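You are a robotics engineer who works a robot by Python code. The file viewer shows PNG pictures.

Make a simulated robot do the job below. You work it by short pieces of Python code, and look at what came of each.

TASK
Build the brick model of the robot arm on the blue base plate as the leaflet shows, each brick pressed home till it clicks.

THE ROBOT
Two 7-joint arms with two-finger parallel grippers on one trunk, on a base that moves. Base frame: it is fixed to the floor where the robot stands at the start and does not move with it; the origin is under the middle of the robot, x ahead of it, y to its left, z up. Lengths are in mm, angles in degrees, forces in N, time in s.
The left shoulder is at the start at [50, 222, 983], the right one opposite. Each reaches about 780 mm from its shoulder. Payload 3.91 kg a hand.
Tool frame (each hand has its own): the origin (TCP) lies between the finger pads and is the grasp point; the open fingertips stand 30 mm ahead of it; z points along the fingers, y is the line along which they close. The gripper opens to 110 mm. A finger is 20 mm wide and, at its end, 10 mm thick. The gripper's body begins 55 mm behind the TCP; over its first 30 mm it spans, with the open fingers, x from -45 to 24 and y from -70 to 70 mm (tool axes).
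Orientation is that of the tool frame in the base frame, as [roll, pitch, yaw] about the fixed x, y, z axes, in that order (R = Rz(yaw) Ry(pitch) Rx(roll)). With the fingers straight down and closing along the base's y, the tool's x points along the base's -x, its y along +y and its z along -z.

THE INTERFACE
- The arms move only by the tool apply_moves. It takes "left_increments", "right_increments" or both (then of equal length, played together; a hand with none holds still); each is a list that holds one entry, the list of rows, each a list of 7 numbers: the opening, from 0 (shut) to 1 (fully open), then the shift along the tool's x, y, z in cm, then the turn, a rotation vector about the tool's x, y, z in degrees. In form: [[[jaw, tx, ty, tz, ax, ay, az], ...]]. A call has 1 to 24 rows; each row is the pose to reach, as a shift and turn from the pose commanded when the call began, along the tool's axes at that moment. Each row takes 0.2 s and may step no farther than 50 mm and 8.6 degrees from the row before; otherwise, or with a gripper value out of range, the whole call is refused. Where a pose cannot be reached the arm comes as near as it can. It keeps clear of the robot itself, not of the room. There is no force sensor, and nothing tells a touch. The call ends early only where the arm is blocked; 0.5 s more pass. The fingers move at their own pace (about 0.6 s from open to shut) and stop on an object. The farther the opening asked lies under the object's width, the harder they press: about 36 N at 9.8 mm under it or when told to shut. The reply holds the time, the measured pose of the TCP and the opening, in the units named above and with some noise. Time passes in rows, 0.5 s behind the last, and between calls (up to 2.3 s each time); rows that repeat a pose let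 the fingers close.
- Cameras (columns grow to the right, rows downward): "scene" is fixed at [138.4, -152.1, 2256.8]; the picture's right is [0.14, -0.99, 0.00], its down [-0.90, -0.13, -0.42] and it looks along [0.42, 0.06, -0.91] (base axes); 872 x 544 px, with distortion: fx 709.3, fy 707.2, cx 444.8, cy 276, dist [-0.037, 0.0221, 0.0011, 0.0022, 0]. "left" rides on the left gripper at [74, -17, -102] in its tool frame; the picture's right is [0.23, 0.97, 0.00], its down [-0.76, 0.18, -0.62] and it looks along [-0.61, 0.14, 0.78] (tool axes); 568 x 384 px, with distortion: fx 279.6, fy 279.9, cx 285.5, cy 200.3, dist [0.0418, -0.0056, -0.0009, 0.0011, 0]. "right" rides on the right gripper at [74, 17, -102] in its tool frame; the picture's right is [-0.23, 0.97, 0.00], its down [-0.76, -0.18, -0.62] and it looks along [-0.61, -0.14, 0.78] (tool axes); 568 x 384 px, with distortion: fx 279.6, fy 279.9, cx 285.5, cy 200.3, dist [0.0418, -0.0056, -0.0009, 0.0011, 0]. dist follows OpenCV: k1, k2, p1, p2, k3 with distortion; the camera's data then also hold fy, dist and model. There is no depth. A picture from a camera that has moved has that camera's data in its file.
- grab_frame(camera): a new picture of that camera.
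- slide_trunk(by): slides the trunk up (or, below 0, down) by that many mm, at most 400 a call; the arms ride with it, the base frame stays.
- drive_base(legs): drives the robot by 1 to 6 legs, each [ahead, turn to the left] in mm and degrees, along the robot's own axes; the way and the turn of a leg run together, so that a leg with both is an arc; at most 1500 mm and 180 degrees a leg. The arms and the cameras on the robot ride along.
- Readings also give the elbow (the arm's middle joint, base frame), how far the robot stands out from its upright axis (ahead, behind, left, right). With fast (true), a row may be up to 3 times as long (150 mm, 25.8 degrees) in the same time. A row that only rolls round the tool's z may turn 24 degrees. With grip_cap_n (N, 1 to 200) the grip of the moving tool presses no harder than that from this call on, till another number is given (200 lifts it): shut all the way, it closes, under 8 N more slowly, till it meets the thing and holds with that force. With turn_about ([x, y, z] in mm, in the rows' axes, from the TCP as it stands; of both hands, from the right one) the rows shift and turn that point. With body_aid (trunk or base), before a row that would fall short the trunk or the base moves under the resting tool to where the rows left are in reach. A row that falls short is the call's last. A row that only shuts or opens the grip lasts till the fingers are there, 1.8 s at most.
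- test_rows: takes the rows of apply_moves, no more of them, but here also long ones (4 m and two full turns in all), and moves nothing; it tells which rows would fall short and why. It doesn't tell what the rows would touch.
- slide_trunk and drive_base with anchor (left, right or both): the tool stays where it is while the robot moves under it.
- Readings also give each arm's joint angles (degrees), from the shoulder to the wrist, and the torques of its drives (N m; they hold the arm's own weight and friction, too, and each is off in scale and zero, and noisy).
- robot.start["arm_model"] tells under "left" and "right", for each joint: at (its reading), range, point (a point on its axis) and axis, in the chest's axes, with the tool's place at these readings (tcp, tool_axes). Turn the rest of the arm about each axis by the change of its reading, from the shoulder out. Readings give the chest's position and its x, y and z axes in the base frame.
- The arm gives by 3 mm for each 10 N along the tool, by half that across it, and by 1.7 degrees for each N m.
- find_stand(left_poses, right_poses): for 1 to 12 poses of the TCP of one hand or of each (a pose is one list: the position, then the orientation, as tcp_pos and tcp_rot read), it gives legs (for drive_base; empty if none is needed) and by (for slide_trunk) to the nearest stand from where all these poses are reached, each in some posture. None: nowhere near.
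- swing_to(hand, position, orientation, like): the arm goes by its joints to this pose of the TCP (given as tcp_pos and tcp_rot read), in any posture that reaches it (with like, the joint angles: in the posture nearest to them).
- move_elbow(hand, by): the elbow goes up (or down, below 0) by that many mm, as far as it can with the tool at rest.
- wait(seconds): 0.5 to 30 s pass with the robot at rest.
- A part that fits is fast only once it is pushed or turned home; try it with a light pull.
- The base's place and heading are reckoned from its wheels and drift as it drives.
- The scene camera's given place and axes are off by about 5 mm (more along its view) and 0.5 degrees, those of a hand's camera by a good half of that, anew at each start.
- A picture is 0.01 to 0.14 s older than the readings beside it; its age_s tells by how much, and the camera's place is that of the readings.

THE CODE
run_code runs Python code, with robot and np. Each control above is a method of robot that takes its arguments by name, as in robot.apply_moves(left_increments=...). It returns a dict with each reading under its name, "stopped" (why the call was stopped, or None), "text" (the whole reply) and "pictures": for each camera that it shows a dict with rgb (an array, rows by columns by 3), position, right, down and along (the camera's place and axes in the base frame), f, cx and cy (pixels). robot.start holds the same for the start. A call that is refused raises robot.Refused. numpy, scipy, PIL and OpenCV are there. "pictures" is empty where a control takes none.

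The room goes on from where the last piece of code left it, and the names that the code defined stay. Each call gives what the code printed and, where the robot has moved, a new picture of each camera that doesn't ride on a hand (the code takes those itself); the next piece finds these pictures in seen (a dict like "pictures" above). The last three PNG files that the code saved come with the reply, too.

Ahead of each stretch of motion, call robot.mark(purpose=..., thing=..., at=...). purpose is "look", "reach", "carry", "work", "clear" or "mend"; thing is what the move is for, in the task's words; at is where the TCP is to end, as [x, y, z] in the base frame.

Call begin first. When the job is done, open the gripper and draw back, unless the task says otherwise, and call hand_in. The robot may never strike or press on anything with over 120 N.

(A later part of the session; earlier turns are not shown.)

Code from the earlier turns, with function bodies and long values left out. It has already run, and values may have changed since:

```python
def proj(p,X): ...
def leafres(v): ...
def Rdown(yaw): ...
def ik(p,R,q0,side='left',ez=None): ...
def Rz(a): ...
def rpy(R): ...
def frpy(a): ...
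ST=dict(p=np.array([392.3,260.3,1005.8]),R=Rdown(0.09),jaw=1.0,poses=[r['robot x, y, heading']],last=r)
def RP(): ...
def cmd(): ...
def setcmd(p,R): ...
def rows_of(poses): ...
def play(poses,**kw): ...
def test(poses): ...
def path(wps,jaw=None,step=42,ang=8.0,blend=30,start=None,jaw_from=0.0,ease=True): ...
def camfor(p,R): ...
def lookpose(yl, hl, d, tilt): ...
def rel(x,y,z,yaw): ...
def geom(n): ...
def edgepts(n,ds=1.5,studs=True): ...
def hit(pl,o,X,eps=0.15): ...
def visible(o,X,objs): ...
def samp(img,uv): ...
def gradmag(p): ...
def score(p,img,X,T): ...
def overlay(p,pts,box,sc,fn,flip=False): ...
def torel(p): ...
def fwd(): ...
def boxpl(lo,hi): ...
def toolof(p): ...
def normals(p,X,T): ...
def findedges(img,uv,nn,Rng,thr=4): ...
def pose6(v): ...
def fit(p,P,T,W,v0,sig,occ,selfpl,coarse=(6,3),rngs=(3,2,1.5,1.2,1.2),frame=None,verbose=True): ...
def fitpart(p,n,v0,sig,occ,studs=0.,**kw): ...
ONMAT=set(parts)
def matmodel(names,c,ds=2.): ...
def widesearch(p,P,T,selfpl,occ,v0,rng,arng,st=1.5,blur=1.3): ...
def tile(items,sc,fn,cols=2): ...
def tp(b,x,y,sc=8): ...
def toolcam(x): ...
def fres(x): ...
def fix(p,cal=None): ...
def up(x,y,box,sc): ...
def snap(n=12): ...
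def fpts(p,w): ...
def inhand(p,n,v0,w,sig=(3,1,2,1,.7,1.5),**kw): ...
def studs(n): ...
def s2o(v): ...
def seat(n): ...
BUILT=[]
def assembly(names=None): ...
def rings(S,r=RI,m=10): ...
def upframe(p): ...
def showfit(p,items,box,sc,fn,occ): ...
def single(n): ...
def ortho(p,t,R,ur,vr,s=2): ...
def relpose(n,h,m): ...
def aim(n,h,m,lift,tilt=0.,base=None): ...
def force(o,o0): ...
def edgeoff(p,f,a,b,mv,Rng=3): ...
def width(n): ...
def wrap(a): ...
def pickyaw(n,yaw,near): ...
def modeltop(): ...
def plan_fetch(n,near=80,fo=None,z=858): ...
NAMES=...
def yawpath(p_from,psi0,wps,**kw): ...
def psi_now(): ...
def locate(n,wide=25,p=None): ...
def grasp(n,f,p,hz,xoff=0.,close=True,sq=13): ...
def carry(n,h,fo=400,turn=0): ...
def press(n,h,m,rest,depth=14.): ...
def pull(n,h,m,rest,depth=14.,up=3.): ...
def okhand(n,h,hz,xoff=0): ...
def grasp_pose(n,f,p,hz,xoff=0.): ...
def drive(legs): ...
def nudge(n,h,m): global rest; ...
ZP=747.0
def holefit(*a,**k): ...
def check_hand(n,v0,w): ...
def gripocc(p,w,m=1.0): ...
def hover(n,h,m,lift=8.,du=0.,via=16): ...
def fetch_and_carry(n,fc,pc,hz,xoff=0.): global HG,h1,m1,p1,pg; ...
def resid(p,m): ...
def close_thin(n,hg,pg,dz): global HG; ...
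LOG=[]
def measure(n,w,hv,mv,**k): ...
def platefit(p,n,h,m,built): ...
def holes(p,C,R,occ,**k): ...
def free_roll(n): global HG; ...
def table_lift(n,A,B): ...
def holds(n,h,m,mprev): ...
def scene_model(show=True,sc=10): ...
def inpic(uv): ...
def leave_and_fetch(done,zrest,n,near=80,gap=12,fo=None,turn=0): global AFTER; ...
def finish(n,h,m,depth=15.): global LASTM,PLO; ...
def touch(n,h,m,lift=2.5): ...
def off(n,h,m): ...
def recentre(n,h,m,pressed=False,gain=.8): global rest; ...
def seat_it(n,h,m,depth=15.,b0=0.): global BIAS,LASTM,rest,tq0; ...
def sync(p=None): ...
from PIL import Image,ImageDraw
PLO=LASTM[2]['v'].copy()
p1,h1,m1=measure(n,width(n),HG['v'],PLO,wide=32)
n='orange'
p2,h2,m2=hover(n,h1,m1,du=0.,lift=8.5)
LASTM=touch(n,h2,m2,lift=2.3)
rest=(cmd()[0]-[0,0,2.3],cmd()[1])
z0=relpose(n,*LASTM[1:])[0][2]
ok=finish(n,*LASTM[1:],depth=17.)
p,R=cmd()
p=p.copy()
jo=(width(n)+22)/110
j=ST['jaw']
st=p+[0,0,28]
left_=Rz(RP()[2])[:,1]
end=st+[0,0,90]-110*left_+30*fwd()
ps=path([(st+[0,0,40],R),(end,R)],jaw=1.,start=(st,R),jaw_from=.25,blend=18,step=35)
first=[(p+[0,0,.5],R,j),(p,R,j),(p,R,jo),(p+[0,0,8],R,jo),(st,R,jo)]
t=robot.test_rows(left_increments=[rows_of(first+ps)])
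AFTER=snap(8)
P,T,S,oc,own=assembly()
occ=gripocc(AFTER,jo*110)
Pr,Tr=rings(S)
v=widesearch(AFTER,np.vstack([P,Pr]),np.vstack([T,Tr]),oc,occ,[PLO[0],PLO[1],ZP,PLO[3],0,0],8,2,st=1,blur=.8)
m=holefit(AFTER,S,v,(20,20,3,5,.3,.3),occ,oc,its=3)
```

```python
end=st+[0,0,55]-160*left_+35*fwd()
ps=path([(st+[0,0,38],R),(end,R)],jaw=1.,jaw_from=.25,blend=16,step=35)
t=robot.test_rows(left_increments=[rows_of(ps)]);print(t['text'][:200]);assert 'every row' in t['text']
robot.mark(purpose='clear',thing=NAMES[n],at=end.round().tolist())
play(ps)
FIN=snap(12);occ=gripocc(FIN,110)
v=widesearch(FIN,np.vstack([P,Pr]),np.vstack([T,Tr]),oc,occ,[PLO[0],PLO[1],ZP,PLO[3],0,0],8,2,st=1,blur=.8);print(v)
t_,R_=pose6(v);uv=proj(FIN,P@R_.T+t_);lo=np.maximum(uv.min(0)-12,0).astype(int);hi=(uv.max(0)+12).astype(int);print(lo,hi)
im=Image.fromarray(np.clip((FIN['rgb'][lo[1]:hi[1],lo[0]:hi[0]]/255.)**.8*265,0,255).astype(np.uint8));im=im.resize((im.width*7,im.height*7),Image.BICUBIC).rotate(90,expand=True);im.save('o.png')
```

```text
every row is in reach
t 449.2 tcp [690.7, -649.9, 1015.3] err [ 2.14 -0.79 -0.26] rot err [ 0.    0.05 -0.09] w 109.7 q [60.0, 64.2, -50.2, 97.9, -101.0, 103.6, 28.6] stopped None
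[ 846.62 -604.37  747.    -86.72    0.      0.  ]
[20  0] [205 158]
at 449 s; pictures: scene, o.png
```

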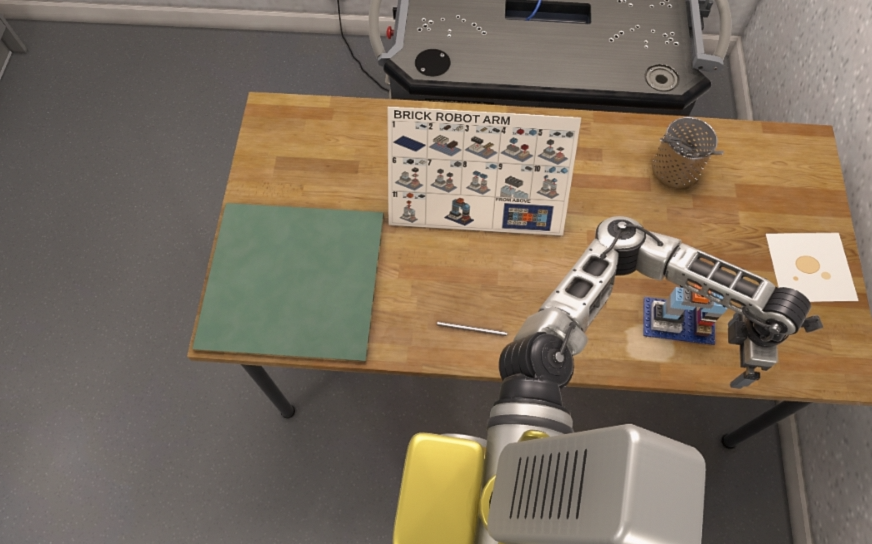

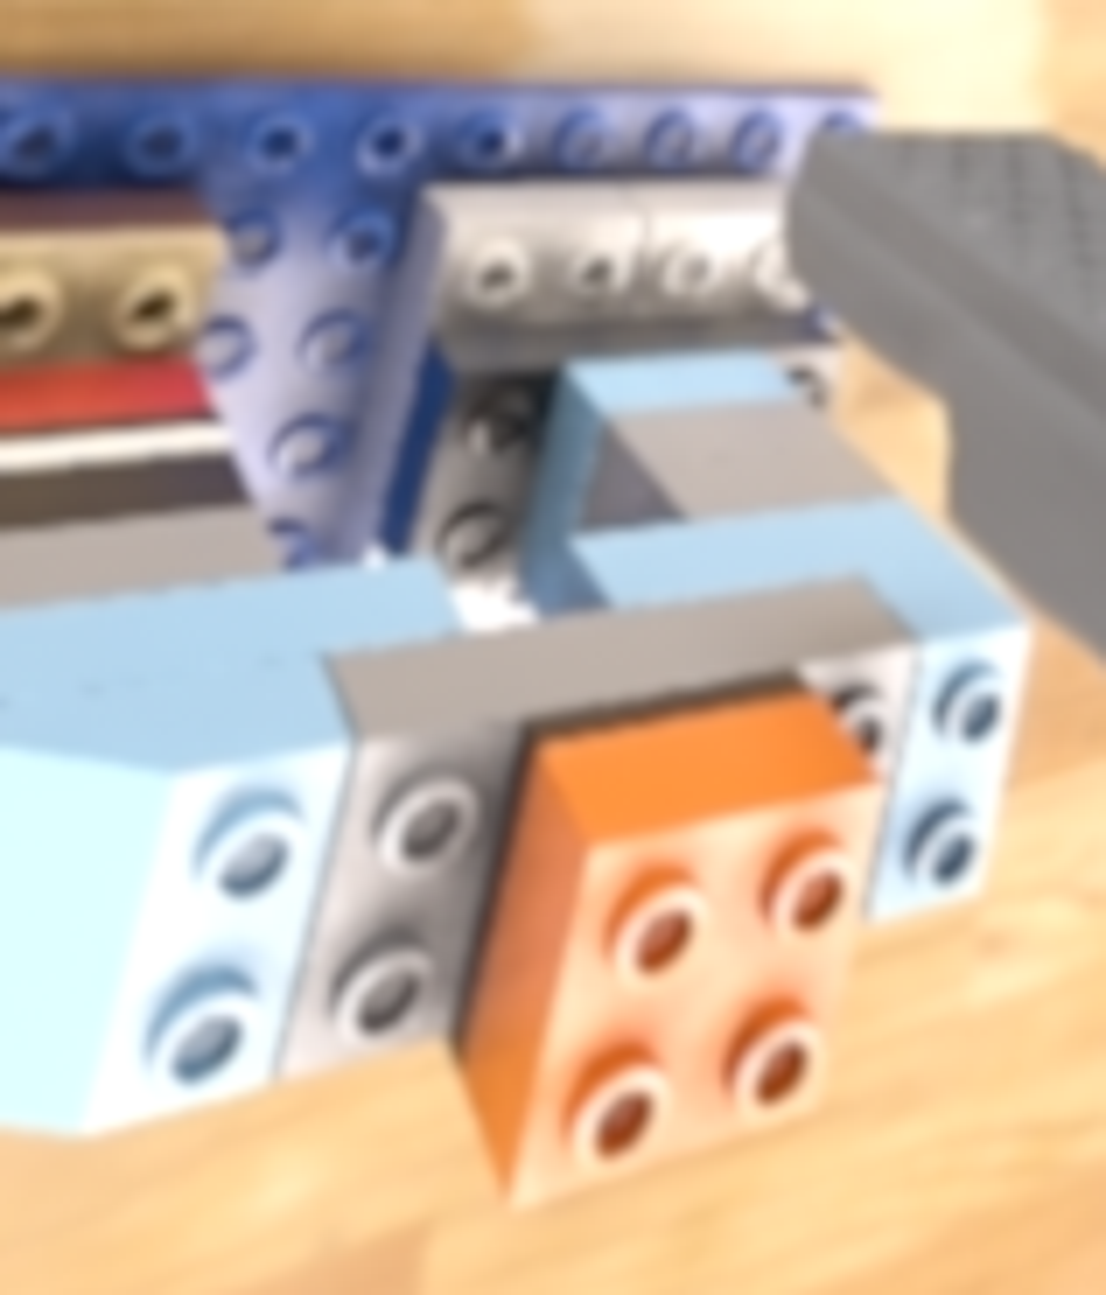

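```python
m=holefit(FIN,S,v,(20,20,3,5,.3,.3),occ,oc,its=3);print(m['v'],m['n'],m['rms']);resid(FIN,m)
t_,R_=m['t'],m['R']
X=P@R_.T+t_;oc2=[(pl,t_+R_@a,R_@b) for pl,a,b in oc]
vis=visible(FIN['position'],X+ (FIN['position']-X)/np.linalg.norm(FIN['position']-X,axis=1)[:,None]*.6,list(occ)+oc2)
sc=7
im=Image.fromarray(FIN['rgb'][lo[1]:hi[1],lo[0]:hi[0]].clip(0,255).astype(np.uint8));im=im.resize((im.width*sc,im.height*sc),Image.BICUBIC);dr=ImageDraw.Draw(im)
for u,w in (proj(FIN,X[vis])-lo+.5)*sc: dr.ellipse([u-1.2,w-1.2,u+1.2,w+1.2],fill='magenta')
im.rotate(-90,expand=True).save('o.png')
s0=robot.start['pictures']['scene']['rgb'].astype(float);s1=robot.grab_frame(camera='scene')['pictures']['scene']['rgb'].astype(float)
Image.fromarray(np.vstack([s0[60:410,170:872],s1[60:410,170:872]]).astype(np.uint8)).resize((1404,1400),Image.BICUBIC).save('s.png')
```

```text
[ 845.3  -604.75  748.2   -86.62   -0.3    -0.  ] 16 0.15812475145519683
   plate 5 [0.04 0.15] [0.5  0.36]
   whiteB 1 [ 0.39 -0.22] [0. 0.]
   tanP 1 [ 0.07 -0.3 ] [0. 0.]
   black24 2 [-0.35  0.62] [0.23 0.74]
   grey24 2 [0.02 0.01] [0.05 0.08]
   blue12 2 [-0.1   0.05] [0.1  0.01]
   slope 2 [ 0.02 -0.11] [0.04 0.03]
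   orange 4 [0.01 0.09] [0.07 0.07]
at 449 s; pictures: o.png, s.png
```

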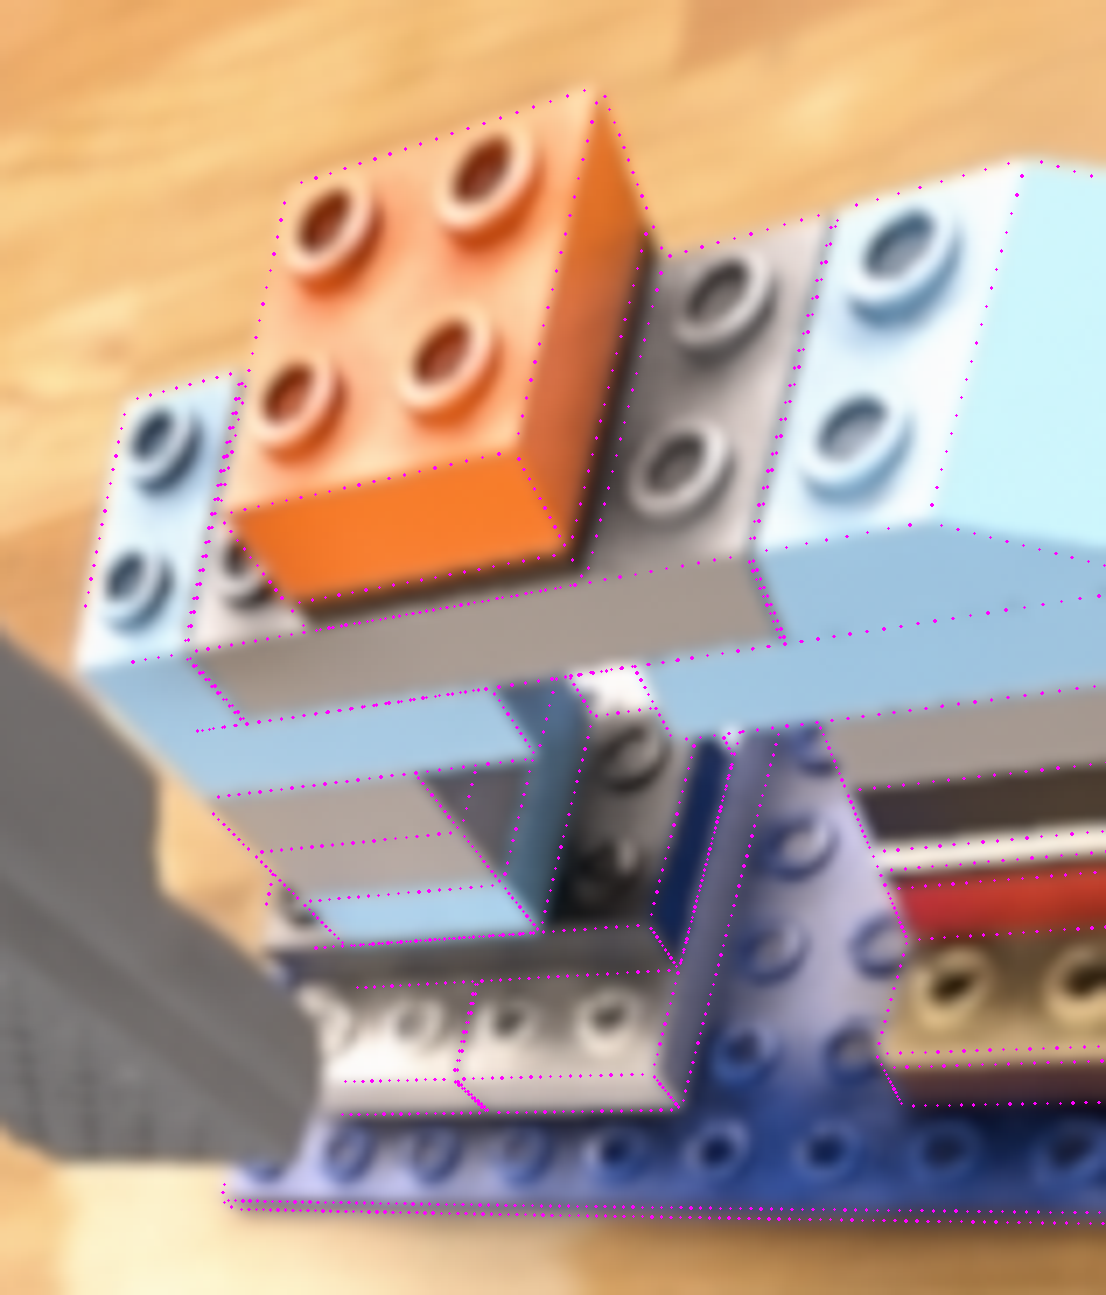

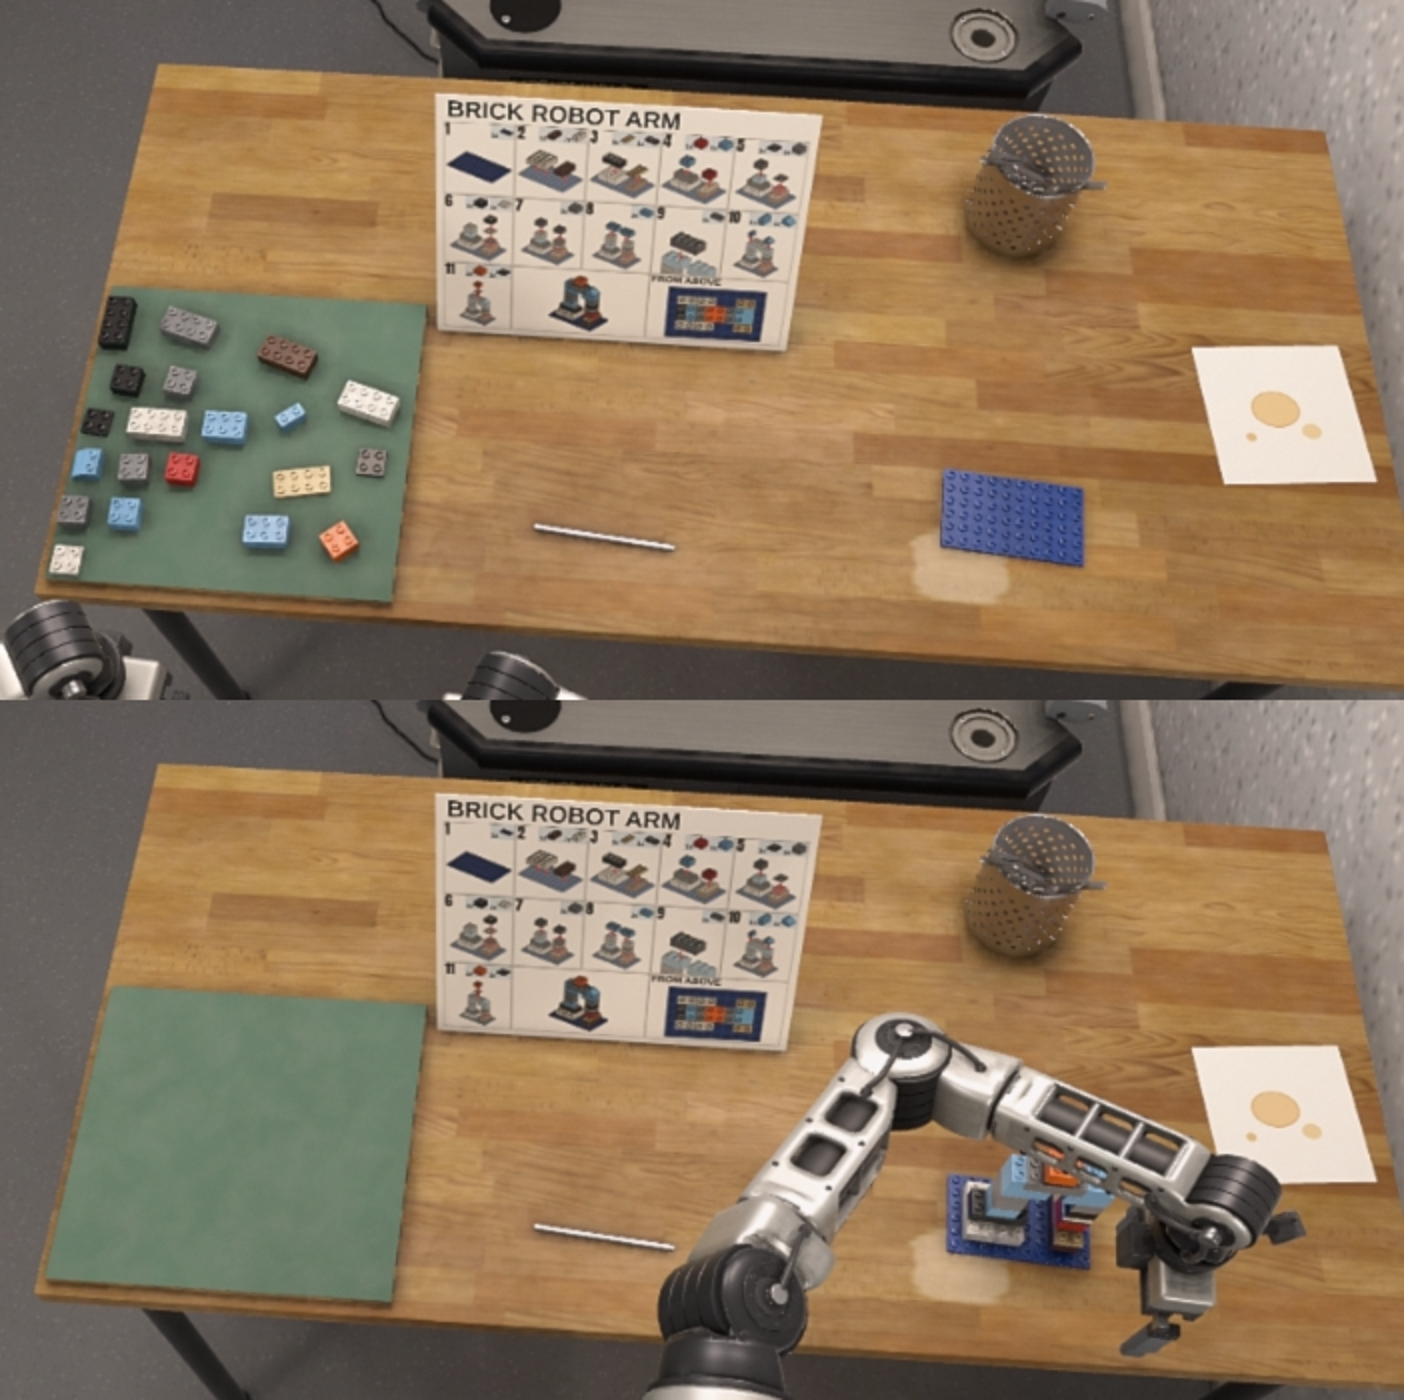

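Request:
hand_in()

```text
Handed in.
```

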